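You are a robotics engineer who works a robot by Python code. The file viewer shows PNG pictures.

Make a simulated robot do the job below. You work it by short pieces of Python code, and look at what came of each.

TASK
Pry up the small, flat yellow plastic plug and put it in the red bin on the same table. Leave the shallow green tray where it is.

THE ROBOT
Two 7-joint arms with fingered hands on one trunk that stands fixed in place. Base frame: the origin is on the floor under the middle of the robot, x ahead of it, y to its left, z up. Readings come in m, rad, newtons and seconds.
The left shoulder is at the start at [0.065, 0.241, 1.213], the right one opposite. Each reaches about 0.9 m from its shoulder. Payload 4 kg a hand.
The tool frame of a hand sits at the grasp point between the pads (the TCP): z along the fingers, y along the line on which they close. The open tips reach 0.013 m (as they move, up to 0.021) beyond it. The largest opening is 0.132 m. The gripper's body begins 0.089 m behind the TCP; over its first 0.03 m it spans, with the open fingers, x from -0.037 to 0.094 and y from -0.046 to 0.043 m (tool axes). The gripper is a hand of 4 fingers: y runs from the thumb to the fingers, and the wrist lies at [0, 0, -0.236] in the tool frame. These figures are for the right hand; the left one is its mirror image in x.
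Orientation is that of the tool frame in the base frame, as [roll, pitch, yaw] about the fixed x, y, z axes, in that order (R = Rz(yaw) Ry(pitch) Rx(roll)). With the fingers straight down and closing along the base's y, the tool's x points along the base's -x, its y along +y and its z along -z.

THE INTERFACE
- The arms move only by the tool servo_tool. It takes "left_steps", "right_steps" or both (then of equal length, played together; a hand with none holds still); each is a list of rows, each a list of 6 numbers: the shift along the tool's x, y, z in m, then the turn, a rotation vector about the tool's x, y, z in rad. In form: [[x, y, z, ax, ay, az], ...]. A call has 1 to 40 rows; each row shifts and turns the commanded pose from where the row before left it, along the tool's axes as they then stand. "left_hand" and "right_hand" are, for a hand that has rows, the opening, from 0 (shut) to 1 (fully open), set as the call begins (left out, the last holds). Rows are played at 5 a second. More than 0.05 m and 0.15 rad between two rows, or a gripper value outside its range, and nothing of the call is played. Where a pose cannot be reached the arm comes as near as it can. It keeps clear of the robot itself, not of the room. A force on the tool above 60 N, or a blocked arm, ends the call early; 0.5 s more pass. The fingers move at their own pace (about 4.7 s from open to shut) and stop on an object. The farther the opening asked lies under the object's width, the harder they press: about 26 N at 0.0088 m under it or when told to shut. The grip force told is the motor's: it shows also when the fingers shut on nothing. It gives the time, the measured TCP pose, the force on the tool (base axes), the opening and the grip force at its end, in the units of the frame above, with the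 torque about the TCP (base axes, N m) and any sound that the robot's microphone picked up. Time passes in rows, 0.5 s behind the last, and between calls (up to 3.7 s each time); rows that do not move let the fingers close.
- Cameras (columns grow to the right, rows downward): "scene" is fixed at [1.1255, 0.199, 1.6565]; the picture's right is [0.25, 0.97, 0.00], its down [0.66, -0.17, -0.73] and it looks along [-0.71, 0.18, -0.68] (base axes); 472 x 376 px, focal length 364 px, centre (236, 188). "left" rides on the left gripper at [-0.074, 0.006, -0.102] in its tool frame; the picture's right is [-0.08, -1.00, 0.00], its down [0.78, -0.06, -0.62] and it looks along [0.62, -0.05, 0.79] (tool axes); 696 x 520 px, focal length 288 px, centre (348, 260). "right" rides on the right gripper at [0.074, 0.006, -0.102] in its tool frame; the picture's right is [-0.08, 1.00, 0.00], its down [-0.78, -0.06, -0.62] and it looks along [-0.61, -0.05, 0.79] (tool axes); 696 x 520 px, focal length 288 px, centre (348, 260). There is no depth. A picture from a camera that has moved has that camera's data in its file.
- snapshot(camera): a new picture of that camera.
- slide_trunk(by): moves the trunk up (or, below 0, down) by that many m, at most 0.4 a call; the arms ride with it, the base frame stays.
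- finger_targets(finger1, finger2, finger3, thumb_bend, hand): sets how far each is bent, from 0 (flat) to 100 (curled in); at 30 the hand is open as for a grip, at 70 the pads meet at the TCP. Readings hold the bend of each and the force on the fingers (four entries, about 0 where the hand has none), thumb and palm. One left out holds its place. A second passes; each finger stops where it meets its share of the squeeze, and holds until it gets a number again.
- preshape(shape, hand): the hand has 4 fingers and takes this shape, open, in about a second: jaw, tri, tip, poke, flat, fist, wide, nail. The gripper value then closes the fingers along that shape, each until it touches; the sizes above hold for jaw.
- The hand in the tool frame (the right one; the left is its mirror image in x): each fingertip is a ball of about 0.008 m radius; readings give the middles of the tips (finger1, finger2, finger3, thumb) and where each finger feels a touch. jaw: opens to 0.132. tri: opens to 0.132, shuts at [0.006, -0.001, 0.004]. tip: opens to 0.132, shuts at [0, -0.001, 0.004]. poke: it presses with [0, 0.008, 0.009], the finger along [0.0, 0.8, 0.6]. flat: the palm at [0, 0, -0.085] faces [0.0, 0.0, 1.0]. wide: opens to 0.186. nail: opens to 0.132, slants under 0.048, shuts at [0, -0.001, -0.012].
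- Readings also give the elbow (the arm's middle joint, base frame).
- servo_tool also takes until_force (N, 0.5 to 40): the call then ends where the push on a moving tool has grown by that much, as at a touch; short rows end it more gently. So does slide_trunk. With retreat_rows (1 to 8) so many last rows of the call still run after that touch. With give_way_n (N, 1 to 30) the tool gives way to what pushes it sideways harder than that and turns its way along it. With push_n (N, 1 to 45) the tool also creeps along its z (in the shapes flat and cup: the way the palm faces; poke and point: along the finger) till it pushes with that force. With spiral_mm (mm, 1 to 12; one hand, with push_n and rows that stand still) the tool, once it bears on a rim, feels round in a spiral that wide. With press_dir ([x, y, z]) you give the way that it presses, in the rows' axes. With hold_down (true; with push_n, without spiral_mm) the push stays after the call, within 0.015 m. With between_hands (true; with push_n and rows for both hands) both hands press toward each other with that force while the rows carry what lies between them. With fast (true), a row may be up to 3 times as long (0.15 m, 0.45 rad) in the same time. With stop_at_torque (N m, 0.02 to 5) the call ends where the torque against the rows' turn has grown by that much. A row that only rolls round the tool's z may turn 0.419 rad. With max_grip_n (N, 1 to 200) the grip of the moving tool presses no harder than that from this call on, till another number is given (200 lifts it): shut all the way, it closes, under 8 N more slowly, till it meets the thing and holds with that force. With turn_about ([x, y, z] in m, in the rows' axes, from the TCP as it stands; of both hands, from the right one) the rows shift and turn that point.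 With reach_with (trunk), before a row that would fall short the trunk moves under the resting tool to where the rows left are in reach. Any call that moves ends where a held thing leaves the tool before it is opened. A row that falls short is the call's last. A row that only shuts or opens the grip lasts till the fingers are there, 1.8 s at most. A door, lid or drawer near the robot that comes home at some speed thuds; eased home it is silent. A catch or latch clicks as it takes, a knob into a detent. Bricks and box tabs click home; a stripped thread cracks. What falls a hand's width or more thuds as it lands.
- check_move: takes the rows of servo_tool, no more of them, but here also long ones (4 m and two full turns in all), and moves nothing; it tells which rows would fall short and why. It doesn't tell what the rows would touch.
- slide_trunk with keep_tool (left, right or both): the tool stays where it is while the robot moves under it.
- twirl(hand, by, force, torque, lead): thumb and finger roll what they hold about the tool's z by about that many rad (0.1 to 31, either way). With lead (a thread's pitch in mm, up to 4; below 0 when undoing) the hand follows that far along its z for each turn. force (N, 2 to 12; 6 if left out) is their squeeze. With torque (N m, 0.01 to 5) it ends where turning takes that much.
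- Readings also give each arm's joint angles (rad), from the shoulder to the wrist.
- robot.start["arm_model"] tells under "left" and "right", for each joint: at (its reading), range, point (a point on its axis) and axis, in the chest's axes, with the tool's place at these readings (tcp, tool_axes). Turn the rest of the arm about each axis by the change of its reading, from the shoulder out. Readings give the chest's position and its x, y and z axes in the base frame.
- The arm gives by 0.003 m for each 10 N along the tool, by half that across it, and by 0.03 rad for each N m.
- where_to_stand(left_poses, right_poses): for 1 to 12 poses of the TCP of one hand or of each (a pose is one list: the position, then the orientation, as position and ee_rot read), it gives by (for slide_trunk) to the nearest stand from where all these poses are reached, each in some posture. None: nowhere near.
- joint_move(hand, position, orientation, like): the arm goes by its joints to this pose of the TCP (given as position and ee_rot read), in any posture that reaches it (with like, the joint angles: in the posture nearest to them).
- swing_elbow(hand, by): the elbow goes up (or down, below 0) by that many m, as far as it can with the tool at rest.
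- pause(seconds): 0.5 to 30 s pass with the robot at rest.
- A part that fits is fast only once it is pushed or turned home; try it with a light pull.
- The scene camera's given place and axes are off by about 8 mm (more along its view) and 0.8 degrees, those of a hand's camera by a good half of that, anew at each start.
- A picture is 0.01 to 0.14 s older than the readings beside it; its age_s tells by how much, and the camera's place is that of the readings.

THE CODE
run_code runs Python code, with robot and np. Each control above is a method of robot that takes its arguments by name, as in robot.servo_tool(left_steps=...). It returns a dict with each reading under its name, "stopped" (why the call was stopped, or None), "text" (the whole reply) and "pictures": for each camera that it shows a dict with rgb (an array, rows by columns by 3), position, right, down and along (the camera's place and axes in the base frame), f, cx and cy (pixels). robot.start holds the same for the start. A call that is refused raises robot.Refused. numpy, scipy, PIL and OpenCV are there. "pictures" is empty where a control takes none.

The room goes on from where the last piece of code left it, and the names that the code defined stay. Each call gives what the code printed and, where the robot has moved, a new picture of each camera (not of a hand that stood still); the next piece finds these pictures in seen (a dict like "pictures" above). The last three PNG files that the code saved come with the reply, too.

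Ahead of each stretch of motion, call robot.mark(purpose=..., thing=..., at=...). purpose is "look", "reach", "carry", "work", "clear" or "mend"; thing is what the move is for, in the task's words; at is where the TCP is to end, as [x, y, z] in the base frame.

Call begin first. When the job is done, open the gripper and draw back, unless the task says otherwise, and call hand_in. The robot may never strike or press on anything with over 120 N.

Request:
begin()

```text
The code runs in /workdir/runs/start0.
time_s: 0.0
left_position: [0.3315, 0.4675, 1.2827]
left_ee_rot: [-3.141, 0.001, 3.139]
left_contact_force: [-1.0, 0.2, -0.7]
left_ft_torque: [0.03, -0.01, 0.02]
left_gripper_width: 0.1317
left_grasp_force: 0.1
left_shape: jaw
left_bend: [30.0, 30.0, 30.0, 30.0]
left_finger forces: [0.0, 0.1, 0.0, 0.1, 0.0, 0.1]
left_fingertips: [[-0.0228, 0.0739, 0.0049], [0.0005, 0.074, 0.0047], [0.0231, 0.0747, 0.0055], [0.0001, -0.0756, 0.0049]]
left_joint angles: [2.896, -0.236, -1.086, 1.78, 0.382, -1.433, 0.454]
left_elbow: [0.1783, 0.1867, 1.5328]
right_position: [0.4558, 0.0653, 1.2694]
right_ee_rot: [-3.141, -0.002, 3.14]
right_contact_force: [-0.9, -0.6, 0.2]
right_ft_torque: [0.02, -0.03, 0.0]
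right_gripper_width: 0.1319
right_grasp_force: 0.0
right_shape: jaw
right_bend: [30.0, 30.0, 30.0, 30.0]
right_finger forces: [0.0, 0.0, 0.0, 0.0, 0.0, 0.1]
right_fingertips: [[0.0225, 0.0751, 0.0048], [0.0005, 0.074, 0.0047], [-0.0228, 0.0741, 0.0054], [0.0, -0.075, 0.004]]
right_joint angles: [2.688, -0.127, 0.897, 1.22, -0.319, -1.501, -0.688]
right_elbow: [0.2453, -0.1711, 1.4964]
trunk travel left (down, up): [-0.226, 0.125]
chest position: [0.0444, -0.0002, 1.215]
chest axes: [[0.9983, 0.0, -0.0575], [0.0, 1.0, 0.0], [0.0575, 0.0, 0.9983]]
at 0 s; pictures: scene, right, left
```

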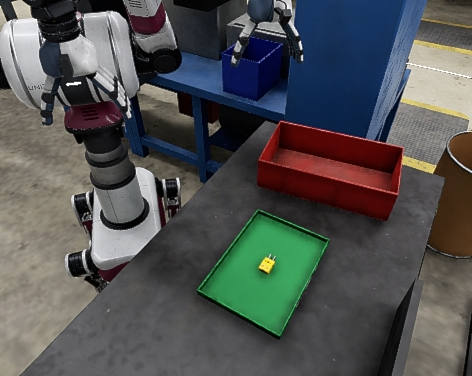

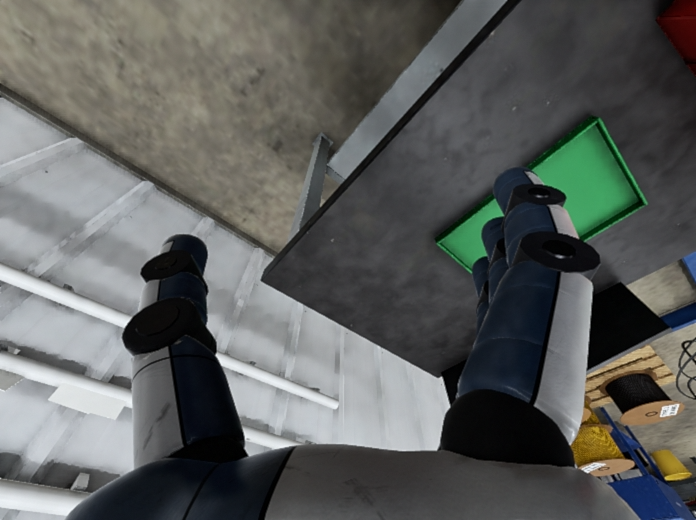

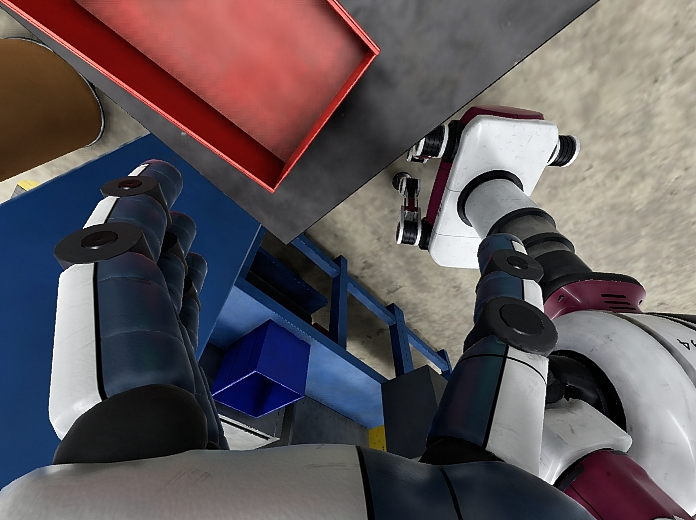

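```python
from PIL import Image
import cv2
P=robot.start['pictures']
for k,p in P.items():
    print(k,{a:(np.round(b,4).tolist() if a!='rgb' else b.shape) for a,b in p.items()})
def crop(p,x0,y0,x1,y1,s,name):
    im=Image.fromarray(p['rgb'][y0:y1,x0:x1].astype(np.uint8)).resize(((x1-x0)*s,(y1-y0)*s),Image.BICUBIC); im.save(name)
crop(P['scene'],180,100,440,350,4,'a.png')
crop(P['scene'],248,244,288,284,20,'b.png')
crop(P['right'],400,0,696,300,3,'c.png')
print(robot.start.keys())
print(robot.start['arm_model'])
```

```text
scene {'position': [1.1255, 0.199, 1.6565], 'right': [0.2467, 0.9691, 0.0], 'down': [0.6594, -0.1679, -0.7329], 'along': [-0.7102, 0.1808, -0.6804], 'f': 364.1, 'cx': 236.0, 'cy': 188.0, 'age_s': 0.094, 'rgb': (376, 472, 3)}
right {'position': [0.381, 0.0692, 1.3705], 'right': [0.0776, 0.997, 0.002], 'down': [0.7835, -0.0622, 0.6182], 'along': [0.6165, -0.0464, -0.786], 'f': 288.5, 'cx': 348.0, 'cy': 260.0, 'age_s': 0.093, 'rgb': (520, 696, 3)}
left {'position': [0.4042, 0.473, 1.383], 'right': [0.0769, -0.997, -0.0001], 'down': [-0.7859, -0.0607, 0.6154], 'along': [-0.6135, -0.0473, -0.7882], 'f': 288.5, 'cx': 348.0, 'cy': 260.0, 'age_s': 0.116, 'rgb': (520, 696, 3)}
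dict_keys(['stopped', 'text', 'time_s', 'left_position', 'left_ee_rot', 'left_contact_force', 'left_ft_torque', 'left_gripper_width', 'left_grasp_force', 'left_shape', 'left_bend', 'left_finger forces', 'left_fingertips', 'left_joint angles', 'left_elbow', 'right_position', 'right_ee_rot', 'right_contact_force', 'right_ft_torque', 'right_gripper_width', 'right_grasp_force', 'right_shape', 'right_bend', 'right_finger forces', 'right_fingertips', 'right_joint angles', 'right_elbow', 'trunk travel left (down, up)', 'chest position', 'chest axes', 'pictures', 'arm_model'])
{'left': {'at': [2.89498, -0.23614, -1.08507, 1.77971, 0.3824, -1.43344, 0.45413], 'range': [[-1.15192, 2.96706], [-0.40143, 2.56563], [-2.56563, 2.56563], [0.03491, 2.51327], [-2.86234, 2.86234], [-2.00713, 2.00713], [-3.00197, 3.00197]], 'point': [[0.02, 0.1702, 0.0], [0.02, 0.2412, 0.0], [0.0444, 0.2171, 0.0971], [0.1168, 0.187, 0.3262], [0.1719, 0.2757, 0.3436], [0.2674, 0.4673, 0.3198], [0.2706, 0.4674, 0.2649]], 'axis': [[0.0, -1.0, 0.0], [-0.9697, 0.0, 0.2441], [-0.2373, 0.234, -0.9428], [-0.831, 0.4538, 0.3218], [-0.443, -0.8897, 0.1107], [0.8965, -0.4399, 0.0524], [-0.0586, -0.0006, 0.9983]], 'slides': [False, False, False, False, False, False, False], 'tcp': [0.2812, 0.4675, 0.0838], 'tool_axes': [[-0.9983, 0.0013, -0.0586], [0.0013, 1.0, 0.0007], [0.0586, 0.0006, -0.9983]]}, 'right': {'at': [2.68851, -0.12671, 0.8971, 1.21911, -0.3194, -1.50151, -0.68679], 'range': [[-1.15192, 2.96706], [-0.40143, 2.56563], [-2.56563, 2.56563], [0.03491, 2.51327], [-2.86234, 2.86234], [-2.00713, 2.00713], [-3.00197, 3.00197]], 'point': [[0.02, -0.1702, 0.0], [0.02, -0.2412, 0.0], [0.0647, -0.2282, 0.0918], [0.1848, -0.1742, 0.2951], [0.2562, -0.1005, 0.321], [0.3931, 0.0656, 0.314], [0.3963, 0.0656, 0.2591]], 'axis':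 [[0.0, -1.0, 0.0], [0.8991, 0.0, -0.4378], [0.4343, 0.1264, 0.8919], [-0.7372, 0.6188, 0.2713], [0.6355, 0.7714, -0.0326], [0.772, -0.6341, 0.0445], [0.0576, 0.0001, -0.9983]], 'slides': [False, False, False, False, False, False, False], 'tcp': [0.4067, 0.0656, 0.0781], 'tool_axes': [[-0.9983, 0.0001, -0.0576], [0.0001, 1.0, 0.0001], [0.0576, 0.0001, -0.9983]]}}
at 0 s; pictures: a.png, b.png, c.png
```

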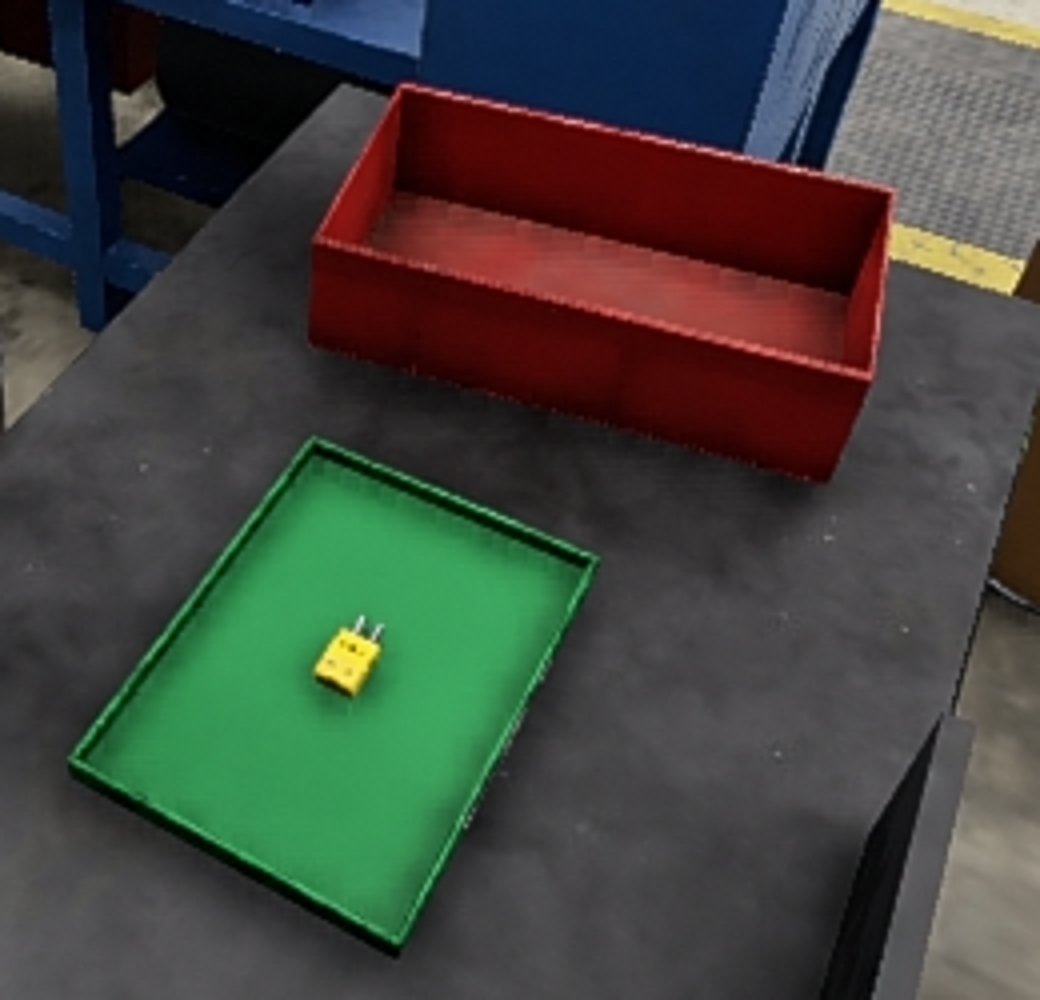

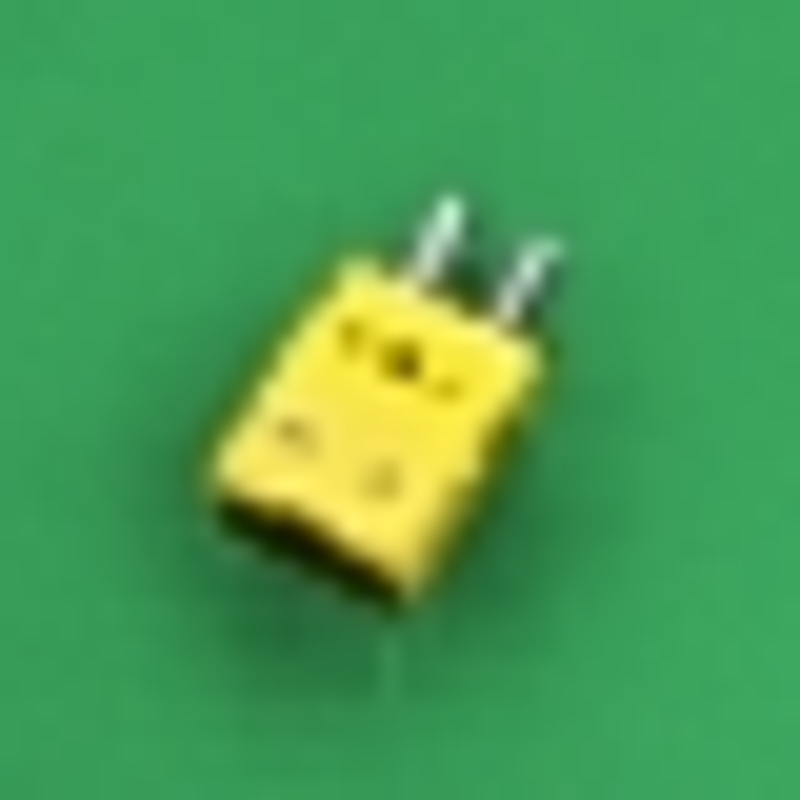

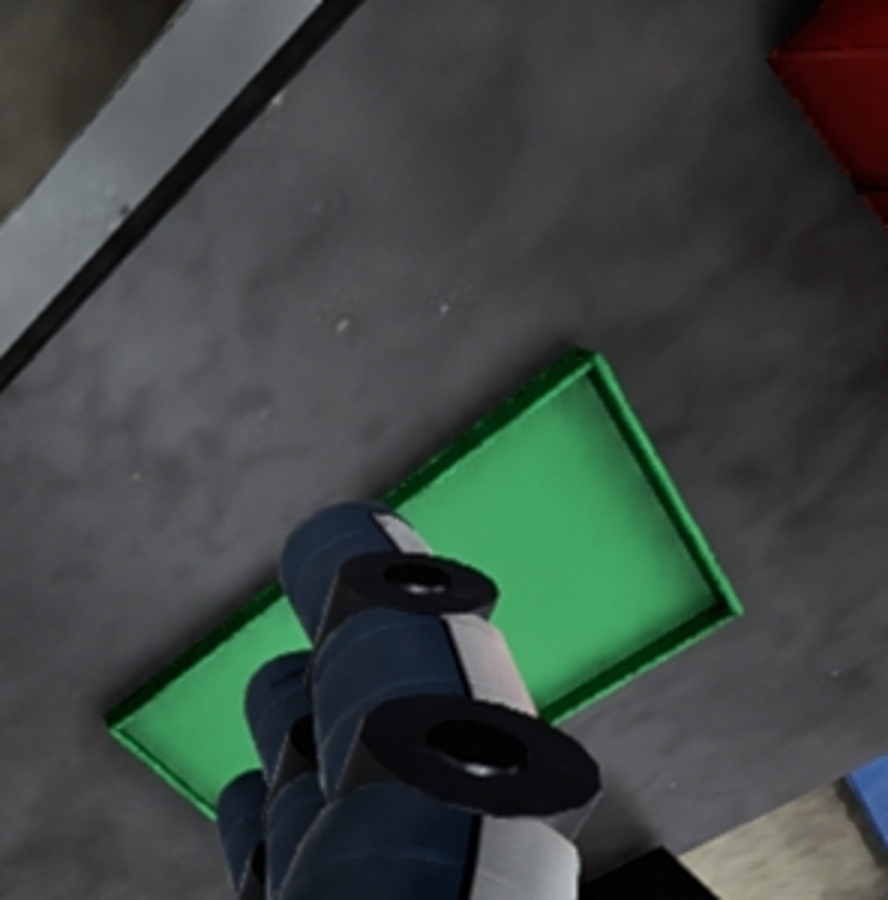

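```python
from scipy.spatial.transform import Rotation as Rot
np.set_printoptions(precision=4,suppress=True)
def ray(p,u,v):
    d=np.array(p['along'])+np.array(p['right'])*(u-p['cx'])/p['f']+np.array(p['down'])*(v-p['cy'])/p['f']
    return np.array(p['position']),d/np.linalg.norm(d)
def tri(*rs):
    A=np.zeros((3,3));b=np.zeros(3)
    for o,d in rs:
        M=np.eye(3)-np.outer(d,d);A+=M;b+=M@o
    x=np.linalg.solve(A,b)
    return x,[np.linalg.norm(np.cross(x-o,d)) for o,d in rs]
def onz(p,u,v,z):
    o,d=ray(p,u,v);return o+d*(z-o[2])/d[2]
def proj(p,x):
    d=np.array(x)-np.array(p['position']);z=d@np.array(p['along'])
    return np.array([p['cx']+p['f']*(d@np.array(p['right']))/z,p['cy']+p['f']*(d@np.array(p['down']))/z])
S,R_,L_=P['scene'],P['right'],P['left']
for a,b in [((258.5,209.5),(599.3,117.7)),((329.5,239.3),(647.3,204)),((197.5,290.3),(435.7,241.3)),((257.5,186),(656.5,20))]:
    print('R',tri(ray(S,*a),ray(R_,*b)))
for a,b in [((259,160),(379,51)),((280.5,121.5),(274,191)),((265,121),(286,244))]:
    print('L',tri(ray(S,*a),ray(L_,*b)))
```

```text
R (array([0.4941, 0.4131, 0.9496]), [np.float64(0.011878610385701373), np.float64(0.011878610385701253)])
R (array([0.6352, 0.5523, 0.9496]), [np.float64(0.012480853409237956), np.float64(0.012480853409237868)])
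R (array([0.6851, 0.2143, 0.9433]), [np.float64(0.010026408403729897), np.float64(0.010026408403729814)])
R (array([0.3933, 0.4417, 0.9372]), [np.float64(0.012100837029479197), np.float64(0.01210083702947911)])
L (array([0.3956, 0.4456, 1.0466]), [np.float64(0.002927939142574466), np.float64(0.002927939142574318)])
L (array([0.2524, 0.554 , 1.0612]), [np.float64(0.0044925731208567835), np.float64(0.00449257312085672)])
L (array([0.116 , 0.5574, 0.9784]), [np.float64(0.0007148676790814417), np.float64(0.000714867679081315)])
at 0 s; pictures: none, as the robot has not moved
```

```python
pc=[(248+x/20,244+y/20) for x,y in [(350,255),(545,350),(415,595),(212,480)]]
for z in (0.94,0.96,0.98):
    c=np.array([onz(S,*q,z) for q in pc]); print(z,c.mean(0),[np.linalg.norm(c[i]-c[(i+1)%4]).round(4) for i in range(4)],[np.degrees(np.arctan2(*(c[(i+1)%4]-c[i])[[1,0]])).round(1) for i in range(4)])
for q in [(280.5,121.5),(403.3,147.5),(397.5,194),(259,160)]: print(onz(S,*q,1.05))
def pose(r,h='left'):
    return np.array(r[h+'_position']),Rot.from_euler('xyz',r[h+'_ee_rot']).as_matrix()
im=cv2.resize(S['rgb'][:140,:330].astype(np.uint8),None,fx=4,fy=4,interpolation=cv2.INTER_CUBIC)
for h in ('left','right'):
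    p,R=pose(robot.start,h)
    for t in robot.start[h+'_fingertips']:
        u=proj(S,p+R@t)*4; cv2.circle(im,(int(u[0]),int(u[1])),3,(255,0,0),-1)
Image.fromarray(im).save('a.png')
print(robot.where_to_stand(left_poses=[[0.64,0.37,0.95,np.pi,0,np.radians(135)],[0.64,0.37,1.1,np.pi,0,np.radians(135)],[0.45,0.62,1.12,np.pi,0,np.radians(135)],[0.45,0.62,0.97,np.pi,0,np.radians(135)]])['text'])
```

```text
0.94 [0.6538 0.3946 0.94  ] [np.float64(0.0263), np.float64(0.0384), np.float64(0.0276), np.float64(0.0369)] [np.float64(44.0), np.float64(-41.7), np.float64(-139.1), np.float64(136.4)]
0.96 [0.6669 0.3891 0.96  ] [np.float64(0.0255), np.float64(0.0374), np.float64(0.0269), np.float64(0.0358)] [np.float64(44.0), np.float64(-41.7), np.float64(-139.1), np.float64(136.4)]
0.98 [0.6801 0.3836 0.98  ] [np.float64(0.0248), np.float64(0.0363), np.float64(0.0261), np.float64(0.0348)] [np.float64(44.0), np.float64(-41.7), np.float64(-139.1), np.float64(136.4)]
[0.2372 0.5651 1.05  ]
[0.4468 0.852  1.05  ]
[0.6088 0.7314 1.05  ]
[0.4011 0.4468 1.05  ]
by: -0.1
at 0 s; pictures: scene, a.png
```

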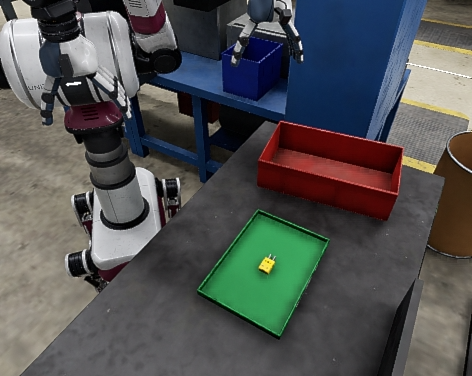

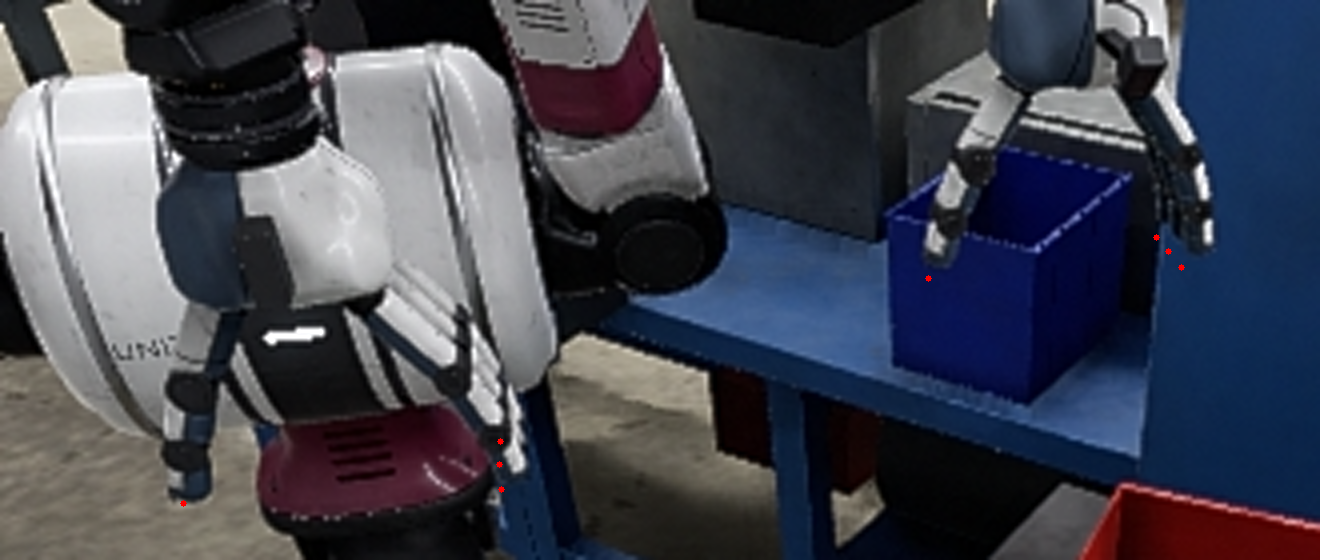

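```python
from scipy.optimize import least_squares
def adj(p,x):
    R=Rot.from_rotvec(x[3:6]).as_matrix();q=dict(p)
    q['position']=np.array(p['position'])+x[:3]
    for k in('right','down','along'):q[k]=R@np.array(p[k])
    return q
pl,Rl=pose(robot.start,'left');pr,Rr=pose(robot.start,'right')
known=[(pl+Rl@[0,-0.076,0.004],(938/4,254/4)),(pl+Rl@[-0.023,0.074,0.005],(1197/4,241/4)),(pr+Rr@[0,-0.076,0.004],(190/4,486/4)),(pr+Rr@[-0.023,0.074,0.005],(513/4,467/4))]
pairsR=[((258.5,209.5),(599.3,117.7)),((329.5,239.3),(647.3,204)),((197.5,290.3),(435.7,241.3)),((257.5,186),(656.5,20))]
pairsL=[((259,160),(379,51)),((280.5,121.5),(274,191)),((265,121),(286,244))]
def res(x):
    s,r,l=adj(S,x[:6]),adj(R_,x[6:12]),adj(L_,x[12:18]);o=[]
    o+=list(x[:3]/0.006)+list(x[3:6]/0.01)
    for i in(6,12):o+=list(x[i:i+3]/0.003)+list(x[i+3:i+6]/0.005)
    for X,u in known:o+=list((proj(s,X)-u)/1.0)
    X=x[18:].reshape(-1,3)
    for i,(a,b) in enumerate(pairsR+pairsL):
        o+=list((proj(s,X[i])-a)/0.7)+list((proj(r if i<4 else l,X[i])-b)/1.0)
    o+=[(X[0,2]-X[1,2])/.001,(X[0,2]-X[2,2])/.001,(X[3,2]-X[6,2])/.002]
    return np.array(o)
x0=np.r_[np.zeros(18),np.ravel([tri(ray(S,*a),ray(R_,*b))[0] for a,b in pairsR]+[tri(ray(S,*a),ray(L_,*b))[0] for a,b in pairsL])]
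sol=least_squares(res,x0);print(sol.x[:18].reshape(3,6),sol.x[18:].reshape(-1,3),sol.cost,sol.fun)
xs=sol.x[:6];S2=adj(S,xs)
zt=sol.x[18:].reshape(-1,3)[3,2]
c=np.array([onz(S2,*q,zt+0.014) for q in pc]); print(c.mean(0),[np.linalg.norm(c[i]-c[(i+1)%4]).round(4) for i in range(4)],[np.degrees(np.arctan2(*(c[(i+1)%4]-c[i])[[1,0]])).round(1) for i in range(4)])
zb=sol.x[18:].reshape(-1,3)[4,2]
for q in [(280.5,121.5),(403.3,147.5),(397.5,194),(259,160)]: print(onz(S2,*q,zb))
for q in [(258.5,209.5),(329.5,239.3),(279.8,335.8),(197.5,290.3)]: print(onz(S2,*q,sol.x[20]))
```

```text
[[-0.0023 -0.0054 -0.004  -0.0115 -0.0099 -0.0034]
 [-0.001   0.0025  0.0018  0.0023 -0.0001  0.005 ]
 [-0.0003  0.      0.0004 -0.0005  0.001   0.0014]] [[0.4959 0.4111 0.9416]
 [0.6367 0.5505 0.942 ]
 [0.6896 0.2114 0.941 ]
 [0.3945 0.4393 0.9294]
 [0.3932 0.4409 1.0253]
 [0.234  0.5579 1.0274]
 [0.0788 0.5656 0.9294]] 6.193116254829293 [-0.3815 -0.8964 -0.6733 -1.1469 -0.9928 -0.3415 -0.3265  0.8327  0.6069
  0.4674 -0.0173  1.0026 -0.0873  0.015   0.1471 -0.0981  0.194   0.2794
  0.127  -0.7716 -0.6267 -0.3908  0.5586  0.0362 -0.0041  0.4273 -0.0289
  0.568   0.0782 -0.2332  0.2069  0.4765 -0.1234 -0.5595 -0.397  -0.6323
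  0.3482  0.935  -0.1742  0.1809  0.1136  0.0203 -0.1083 -0.0181 -0.0513
 -0.0245 -0.5099 -0.0084 -0.2859 -0.0909  0.7405  0.1957  0.499   0.2798
 -0.3717  0.5802 -0.0253]
[0.6684 0.3788 0.9434] [np.float64(0.0257), np.float64(0.0373), np.float64(0.0271), np.float64(0.0358)] [np.float64(43.8), np.float64(-42.1), np.float64(-139.3), np.float64(136.0)]
[0.2313 0.5602 1.0253]
[0.4458 0.8487 1.0253]
[0.6066 0.7289 1.0253]
[0.3933 0.4411 1.0253]
[0.4946 0.4115 0.9416]
[0.6354 0.5508 0.9416]
[0.8327 0.352  0.9416]
[0.6912 0.2118 0.9416]
at 0 s; pictures: none, as the robot has not moved
```

```python
def Rdown(yaw_y):  # heading of tool y in degrees
    return Rot.from_euler('xyz',[np.pi,0,np.radians(yaw_y+90)]).as_matrix()
def rows_through(p0,R0,poses):
    rows=[]
    for p,R in poses:
        rows.append(list(R0.T@(p-p0))+list(Rot.from_matrix(R0.T@R).as_rotvec()));p0,R0=p,R
    return [[float(v) for v in r] for r in rows]
def line(p0,R0,p1,R1,n,ease=True):
    rv=Rot.from_matrix(R0.T@R1).as_rotvec();o=[]
    for i in range(1,n+1):
        s=i/n
        if ease:s=0.5-0.5*np.cos(np.pi*s)
        o.append((p0+(np.array(p1)-p0)*s,R0@Rot.from_rotvec(rv*s).as_matrix()))
    return o
o=[np.pi,0,np.radians(135)]
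print(robot.where_to_stand(left_poses=[[0.668,0.379,0.93]+o,[0.68,0.385,0.92]+o,[0.668,0.379,1.08]+o,[0.45,0.65,1.09]+o,[0.45,0.65,0.95]+o])['text'])
print(robot.check_move(left_steps=rows_through(pl,Rl,[(np.array([0.668,0.379,1.08]),Rdown(45)),(np.array([0.668,0.379,1.0]),Rdown(45)),(np.array([0.668,0.379,0.93]),Rdown(45)),(np.array([0.668,0.379,1.08]),Rdown(45)),(np.array([0.45,0.65,1.08]),Rdown(45)),(np.array([0.45,0.65,0.95]),Rdown(45))]))['text'])
```

```text
by: -0.1
every row is in reach
left fingertips at the last pose, as now bent (base frame): [[0.517, 0.687, 0.945], [0.501, 0.703, 0.945], [0.485, 0.719, 0.945], [0.395, 0.597, 0.946]]
at 0 s; pictures: scene
```

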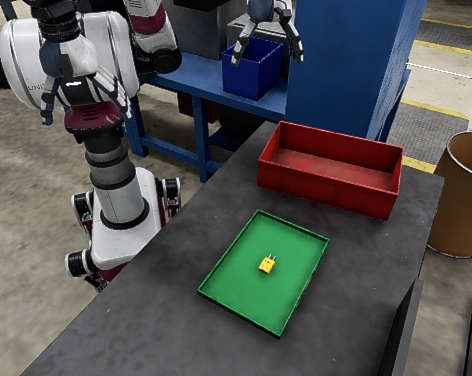

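```python
for dx in (0.01,0.02,0.035,0.05):
    print(dx,robot.check_move(left_steps=rows_through(pl,Rl,[(np.array([0.668+dx,0.385,1.05]),Rdown(45)),(np.array([0.668+dx,0.385,0.915]),Rdown(45))]))['text'])
```

```text
0.01 every row is in reach
left fingertips at the last pose, as now bent (base frame): [[0.746, 0.422, 0.909], [0.729, 0.438, 0.909], [0.713, 0.454, 0.909], [0.623, 0.332, 0.91]]
0.02 every row is in reach
left fingertips at the last pose, as now bent (base frame): [[0.756, 0.422, 0.909], [0.739, 0.438, 0.909], [0.723, 0.455, 0.909], [0.633, 0.332, 0.91]]
0.035 every row is in reach
left fingertips at the last pose, as now bent (base frame): [[0.771, 0.422, 0.909], [0.754, 0.438, 0.909], [0.738, 0.455, 0.909], [0.648, 0.332, 0.91]]
0.05 left hand would fall short: row 1, 2 (row 1: the arm is stretched; short by 0.013 m and 0.017 rad; the last pose is in reach with the trunk moved by -0.1 m; with reach_with the robot looks for a place from which the rows are in reach)
left fingertips at the last pose, as now bent (base frame): [[0.786, 0.422, 0.909], [0.769, 0.438, 0.909], [0.753, 0.455, 0.909], [0.663, 0.332, 0.91]]
at 0 s; pictures: scene
```

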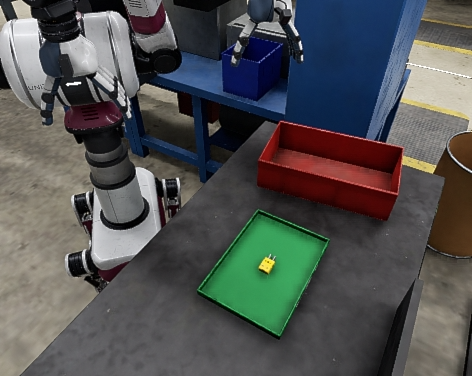

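```python
robot.mark(purpose="reach",thing="yellow plastic plug",at=[0.668,0.379,0.94])
r=robot.preshape(shape="nail",hand="left")
p,R=pose(r)
r=robot.servo_tool(left_steps=rows_through(p,R,line(p,R,[0.668,0.379,1.015],Rdown(45),18)),left_hand=0.28)
print(r['text'])
```

```text
time_s: 4.9
left_position: [0.6662, 0.3811, 1.0143]
left_ee_rot: [-3.135, -0.001, 2.357]
left_contact_force: [0.3, -0.4, 0.0]
left_ft_torque: [0.01, 0.02, 0.0]
left_gripper_width: 0.0365
left_grasp_force: 0.1
left_shape: nail
left_bend: [2.0, 63.0, 2.0, 46.0]
left_finger forces: [0.0, 0.0, 0.1, 0.0, 0.0, 0.1]
left_fingertips: [[-0.0229, 0.1004, -0.01], [-0.0007, 0.0261, -0.0107], [0.0234, 0.0996, -0.0106], [-0.0001, -0.0289, -0.012]]
left_joint angles: [2.068, 0.005, -0.55, 0.909, 0.525, -1.22, 0.328]
left_elbow: [0.3883, 0.2547, 1.3351]
right_position: [0.456, 0.0653, 1.2693]
right_ee_rot: [-3.141, -0.002, 3.14]
right_contact_force: [-0.4, -0.2, -0.3]
right_ft_torque: [0.0, 0.0, 0.02]
right_gripper_width: 0.1319
right_grasp_force: 0.1
right_shape: jaw
right_bend: [30.0, 30.0, 30.0, 30.0]
right_finger forces: [0.1, 0.1, 0.1, 0.0, 0.0, 0.1]
right_fingertips: [[0.0225, 0.0751, 0.0048], [0.0005, 0.074, 0.0047], [-0.0228, 0.0741, 0.0054], [0.0, -0.075, 0.004]]
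right_joint angles: [2.69, -0.127, 0.897, 1.218, -0.319, -1.503, -0.686]
right_elbow: [0.2449, -0.1748, 1.4992]
left joints allow a turn about the tool's z of: [3.84, -2.793]
trunk travel left (down, up): [-0.226, 0.125]
chest position: [0.0447, -0.0002, 1.2146]
chest axes: [[0.9983, 0.0, -0.0582], [0.0, 1.0, 0.0], [0.0582, 0.0, 0.9983]]
at 5 s; pictures: scene, left
```

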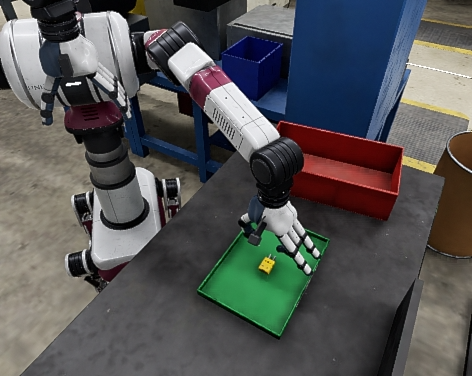

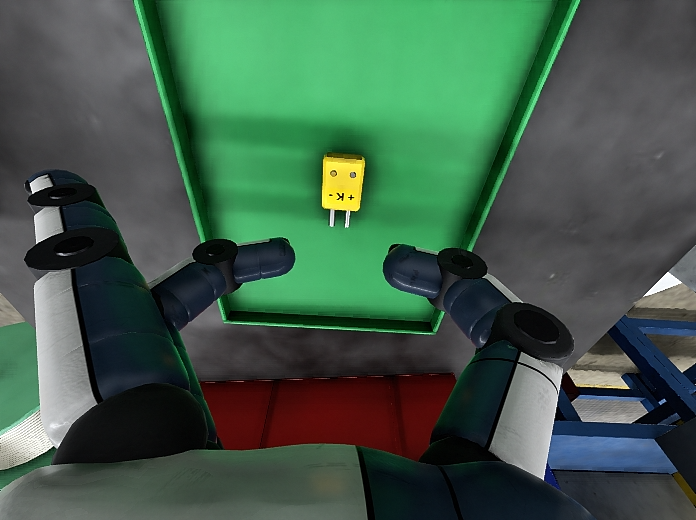

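```python
L1=seen['left'];S1=seen['scene'];r1=r
print({a:(np.round(b,4).tolist() if a!='rgb' else b.shape) for a,b in L1.items()})
crop(L1,300,140,390,240,10,'a.png')
crop(L1,170,210,500,350,4,'b.png')
crop(S1,190,190,340,345,7,'c.png')
```

```text
{'position': [0.7246, 0.3326, 1.1177], 'right': [-0.6497, -0.7601, 0.0046], 'down': [-0.5954, 0.5127, 0.6185], 'along': [-0.4726, 0.3991, -0.7857], 'f': 288.5, 'cx': 348.0, 'cy': 260.0, 'age_s': 0.096, 'rgb': (520, 696, 3)}
at 5 s; pictures: a.png, b.png, c.png
```

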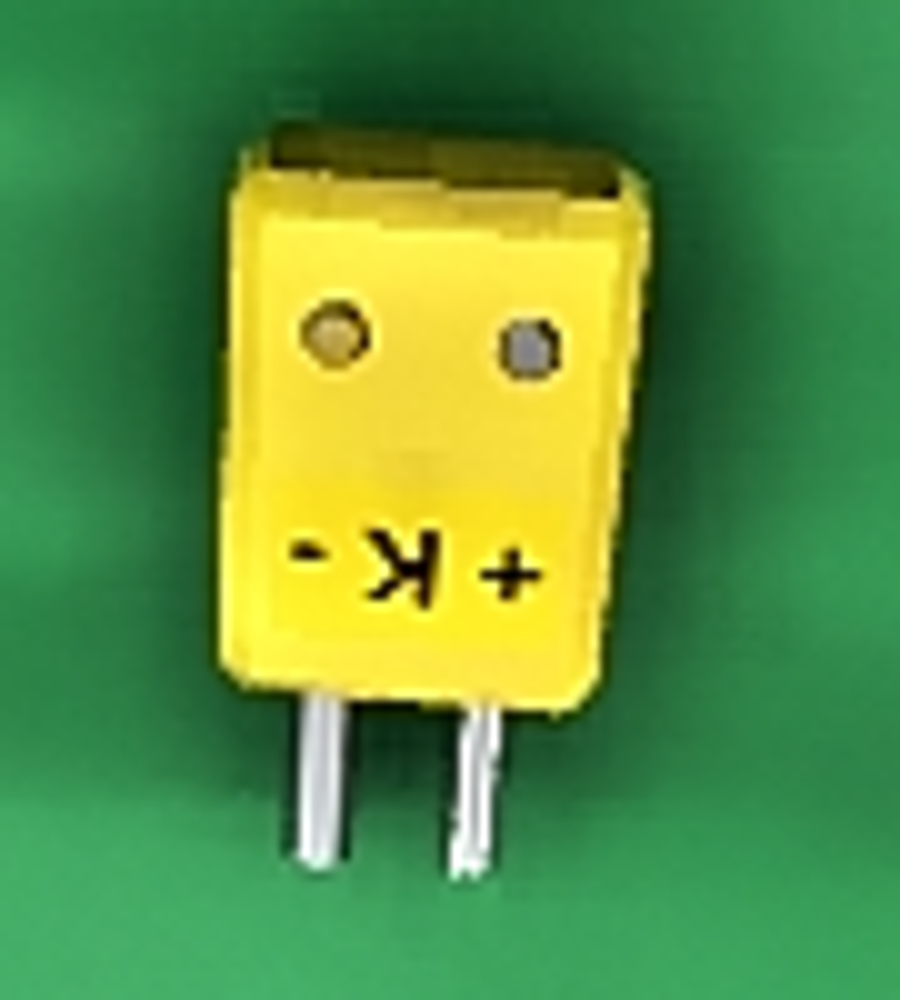

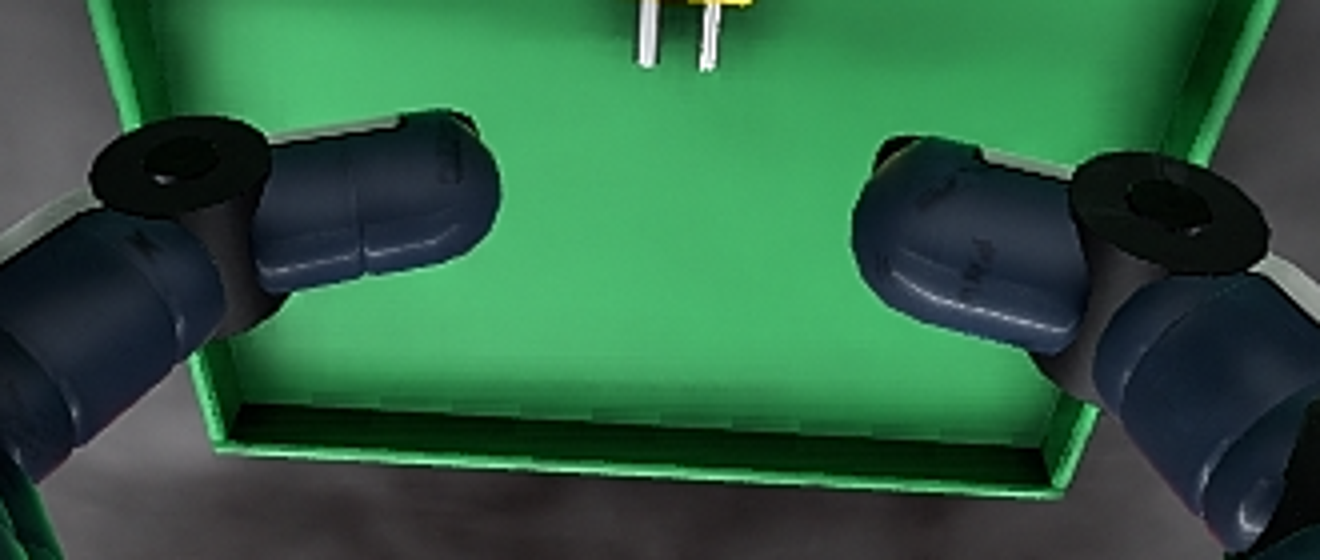

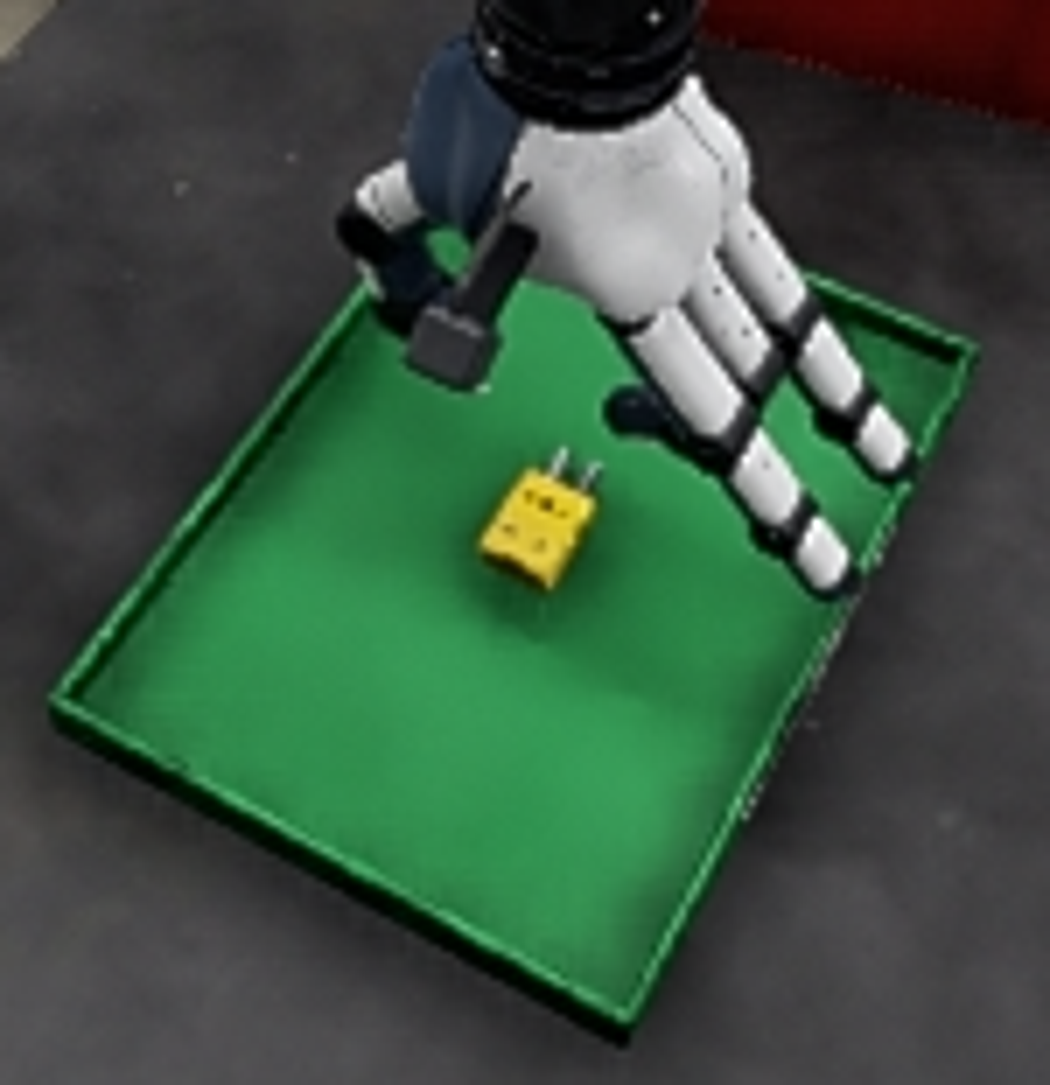

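```python
p1,R1=pose(r1)
def adjh(p,x,Rt): return adj(p,np.r_[Rt@x[:3],Rt@x[3:6]])
print(proj(L1,p1+R1@[0,0.0263,-0.011]),proj(L1,p1+R1@[0,-0.0285,-0.012]))
obs={'A':[('S',258.5,209.5),('R',599.3,117.7),('L1',435.5,334.3)],
'B':[('S',329.5,239.3),('R',647.3,204),('L1',223.5,323)],
'D':[('S',197.5,290.3),('R',435.7,241.3)],
'binbot':[('S',257.5,186),('R',656.5,20),('L1',454,373)],
'bin1':[('S',259,160),('L',379,51)],'bin2':[('S',280.5,121.5),('L',274,191)],'tc':[('S',265,121),('L',286,244)],
'K':[('S',248+400/20,244+360/20),('L1',340.8,196.8)],
's1':[('S',248+297/20,244+435/20),('L1',353,175)],'s2':[('S',248+382/20,244+480/20),('L1',333.5,173.3)]}
names=list(obs)
known2=known+[(p1+R1@[0,0.0263,-0.011],(190+628/7,190+410/7)),(p1+R1@[-0.023,0.1,-0.0103],(190+833/7,190+577/7)),(p1+R1@[0.023,0.1,-0.0103],(190+893/7,190+459/7))]
def cams(x): return {'S':adj(S,x[:6]),'R':adj(R_,x[6:12]),'L':adjh(L_,x[12:18],Rl),'L1':adjh(L1,x[12:18],R1)}
def res2(x):
    C=cams(x);o=list(x[:3]/0.006)+list(x[3:6]/0.01)
    for i in(6,12):o+=list(x[i:i+3]/0.003)+list(x[i+3:i+6]/0.005)
    for X,u in known2:o+=list((proj(C['S'],X)-u)/1.0)
    o+=list((proj(C['L1'],p1+R1@[0,0.0263,-0.011])-(276,257))/2)+list((proj(C['L1'],p1+R1@[0,-0.0285,-0.012])-(406,267.5))/2)
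    X=dict(zip(names,x[18:].reshape(-1,3)))
    for n in names:
        for c,u,v in obs[n]:o+=list((proj(C[c],X[n])-(u,v))/(0.5 if c=='S' else 1))
    o+=[(X['A'][2]-X['B'][2])/.0005,(X['A'][2]-X['D'][2])/.0005,(X['binbot'][2]-X['tc'][2])/.002,(X['K'][2]-X['s1'][2])/.0005,(X['K'][2]-X['s2'][2])/.0005]
    return np.array(o)
C=cams(np.zeros(18))
x0=np.r_[sol.x[:18],np.ravel([tri(*[ray(C[c],u,v) for c,u,v in obs[n]])[0] for n in names])]
s2=least_squares(res2,x0);print(s2.x[:18].reshape(3,6),s2.cost);X=dict(zip(names,s2.x[18:].reshape(-1,3)));print(X);print(s2.fun)
C=cams(s2.x)
zp=X['K'][2];zr=X['A'][2]
c=np.array([onz(C['L1'],300+u/10,140+v/10,zp-0.002) for u,v in [(228,165),(655,200),(598,718),(218,685)]]);print(c,c.mean(0),[np.linalg.norm(c[i]-c[(i+1)%4]).round(4) for i in range(4)],[np.degrees(np.arctan2(*(c[(i+1)%4]-c[i])[[1,0]])).round(1) for i in range(4)])
pc0=c.mean(0);Rg=Rdown(45)
for q in [(133,0),(142,0),(192,210),(197,210),(223.5,323),(579,0),(570,0),(435.5,334.3)]: print(q,Rg.T@(onz(C['L1'],*q,zr)-pc0))
# floor height from far wall: inner top edge and floor edge
a=onz(C['L1'],330,210+463/4,zr)
for z in (0.926,0.929,0.932,0.935): print(z,(Rg.T@(onz(C['L1'],330,210+421/4,z)-a)))
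```

```text
[285.4889 262.0639] [417.6576 271.6693]
[[-0.0064 -0.0015 -0.0038 -0.0091 -0.0119  0.0028]
 [ 0.0003  0.0038  0.0037  0.0037 -0.0045  0.008 ]
 [-0.0009 -0.0042 -0.0031 -0.0017 -0.0013 -0.0037]] 16.760932521739818
{'A': array([0.497 , 0.4105, 0.9485]), 'B': array([0.6366, 0.5498, 0.9486]), 'D': array([0.6916, 0.214 , 0.9482]), 'binbot': array([0.3964, 0.4388, 0.934 ]), 'bin1': array([0.3955, 0.4382, 1.0309]), 'bin2': array([0.2373, 0.5539, 1.0327]), 'tc': array([0.0823, 0.5609, 0.9343]), 'K': array([0.662 , 0.3852, 0.9499]), 's1': array([0.6682, 0.3702, 0.9498]), 's2': array([0.6766, 0.3784, 0.9499])}
[-1.0598 -0.2583 -0.6403 -0.9063 -1.1907  0.2808  0.0966  1.2691  1.2209
  0.7357 -0.902   1.5948 -0.309  -1.4102 -1.0373 -0.3326 -0.2652 -0.7375
  0.6952 -0.3079  0.285   0.3941 -0.191  -0.053  -0.4609  0.7661  0.4952
  0.0324 -0.7108 -0.3626 -0.7026  0.2337  0.2141  0.8444 -0.1716  0.5609
 -0.3005  0.0208  0.3939 -0.3035 -0.2002 -0.6522  0.4889  0.8625 -0.0924
 -0.5918  0.3872  0.1147 -0.5953 -0.8224  0.7764  1.7682  0.0855  0.5368
 -0.2792 -0.1675 -0.0455  0.6947 -0.9647 -0.1584 -0.6427 -0.3014 -0.9344
 -0.0088 -0.7368 -0.2258  0.6349  0.3581  0.5643  0.471   0.7929 -0.088
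  0.3912 -0.2302  0.2095 -0.4478  0.0145 -0.2333  0.7996 -0.3779  0.3209
 -0.3387 -0.3161  0.5577 -0.1266  0.0439 -0.001 ]
[[0.6878 0.3772 0.9479]
 [0.6697 0.3591 0.9479]
 [0.6447 0.3836 0.9479]
 [0.6631 0.4014 0.9479]] [0.6663 0.3803 0.9479] [np.float64(0.0256), np.float64(0.035), np.float64(0.0256), np.float64(0.0346)] [np.float64(-135.0), np.float64(135.5), np.float64(44.0), np.float64(-44.5)]
(133, 0) [-0.0798  0.0988 -0.0006]
(142, 0) [-0.0801  0.0949 -0.0006]
(192, 210) [ 0.0249  0.0989 -0.0006]
(197, 210) [ 0.0246  0.0956 -0.0006]
(223.5, 323) [ 0.141   0.0992 -0.0006]
(579, 0) [-0.0961 -0.0989 -0.0006]
(570, 0) [-0.0957 -0.0949 -0.0006]
(435.5, 334.3) [ 0.1421 -0.0989 -0.0006]
0.926 [0.0114 0.0005 0.0225]
0.929 [0.0079 0.0006 0.0195]
0.932 [0.0044 0.0006 0.0165]
0.935 [0.001  0.0006 0.0135]
at 5 s; pictures: none, as the robot has not moved
```

```python
# idle finger slant, from the hand picture
for nm,q in [('dip',(62,195)),('pip',(70,248))]:
    o,d=ray(C['L1'],*q);o=R1.T@(o-p1);d=R1.T@d;print(nm,o+d*(-0.033-o[0])/d[0])
tgt=pc0+Rg@[0.0015,0.009,0];tgt[2]=0.959
robot.mark(purpose="reach",thing="yellow plastic plug",at=[float(tgt[0]),float(tgt[1]),0.936])
p,R=pose(r)
r=robot.servo_tool(left_steps=rows_through(p,R,line(p,R,tgt,Rg,7)),left_hand=0.36)
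def show(r):
    print('stopped:',r['stopped']);print('\n'.join(l for l in r['text'].split('\n') if not l.startswith(('right','chest','trunk'))))
print(tgt);show(r)
```

```text
dip [-0.033   0.0821 -0.0292]
pip [-0.033   0.0623 -0.0533]
[0.6716 0.3878 0.959 ]
stopped: None
time_s: 6.7
left_position: [0.6747, 0.387, 0.9594]
left_ee_rot: [3.135, 0.001, 2.358]
left_contact_force: [0.4, -0.1, 0.0]
left_ft_torque: [0.01, -0.02, 0.01]
left_gripper_width: 0.0487
left_grasp_force: 0.2
left_shape: nail
left_bend: [2.0, 59.0, 2.0, 42.0]
left_finger forces: [0.0, 0.0, 0.0, 0.0, 0.0, 0.1]
left_fingertips: [[-0.0229, 0.1004, -0.01], [0.0002, 0.0316, -0.0105], [0.0234, 0.0996, -0.0106], [-0.0002, -0.0326, -0.0123]]
left_joint angles: [1.969, 0.031, -0.524, 0.873, 0.532, -1.136, 0.326]
left_elbow: [0.3998, 0.2677, 1.3007]
left joints allow a turn about the tool's z of: [3.665, -2.793]
at 7 s; pictures: scene, left
```

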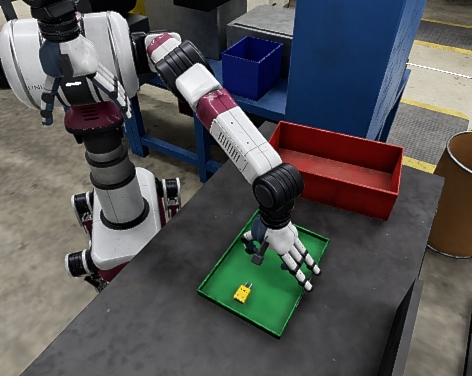

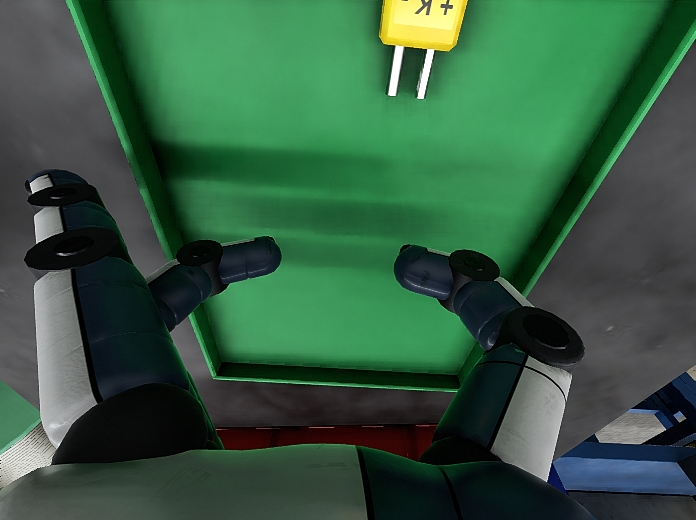

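```python
r2=r;L2=seen['left'];Sb=seen['scene'];p2,R2=pose(r2)
L2b=robot.snapshot(camera='left')['pictures']['left'];Sc=robot.snapshot(camera='scene')['pictures']['scene']
def ymask(p):
    a=p['rgb'].astype(int);return (a[...,0]>150)&(a[...,1]>130)&(a[...,2]<a[...,0]-70)
for p in (L2,L2b): m=ymask(p);m[150:]=0;print(np.argwhere(m).mean(0)[::-1],m.sum())
for p in (S,S1,Sb,Sc): m=ymask(p);m[:230]=0;m[:,330:]=0;m[:,:200]=0;print(np.argwhere(m).mean(0)[::-1],m.sum())
crop(L2b,365,0,485,110,8,'a.png');crop(Sc,222,273,262,313,20,'b.png');crop(Sc,190,190,340,345,7,'c.png')
```

```text
[421.5785  23.9765] 3575
[421.3683  23.9978] 3576
[266.5352 264.3732] 142
[266.5299 264.3731] 134
[241.8    293.1313] 160
[241.7547 293.1384] 159
at 7 s; pictures: a.png, b.png, c.png
```

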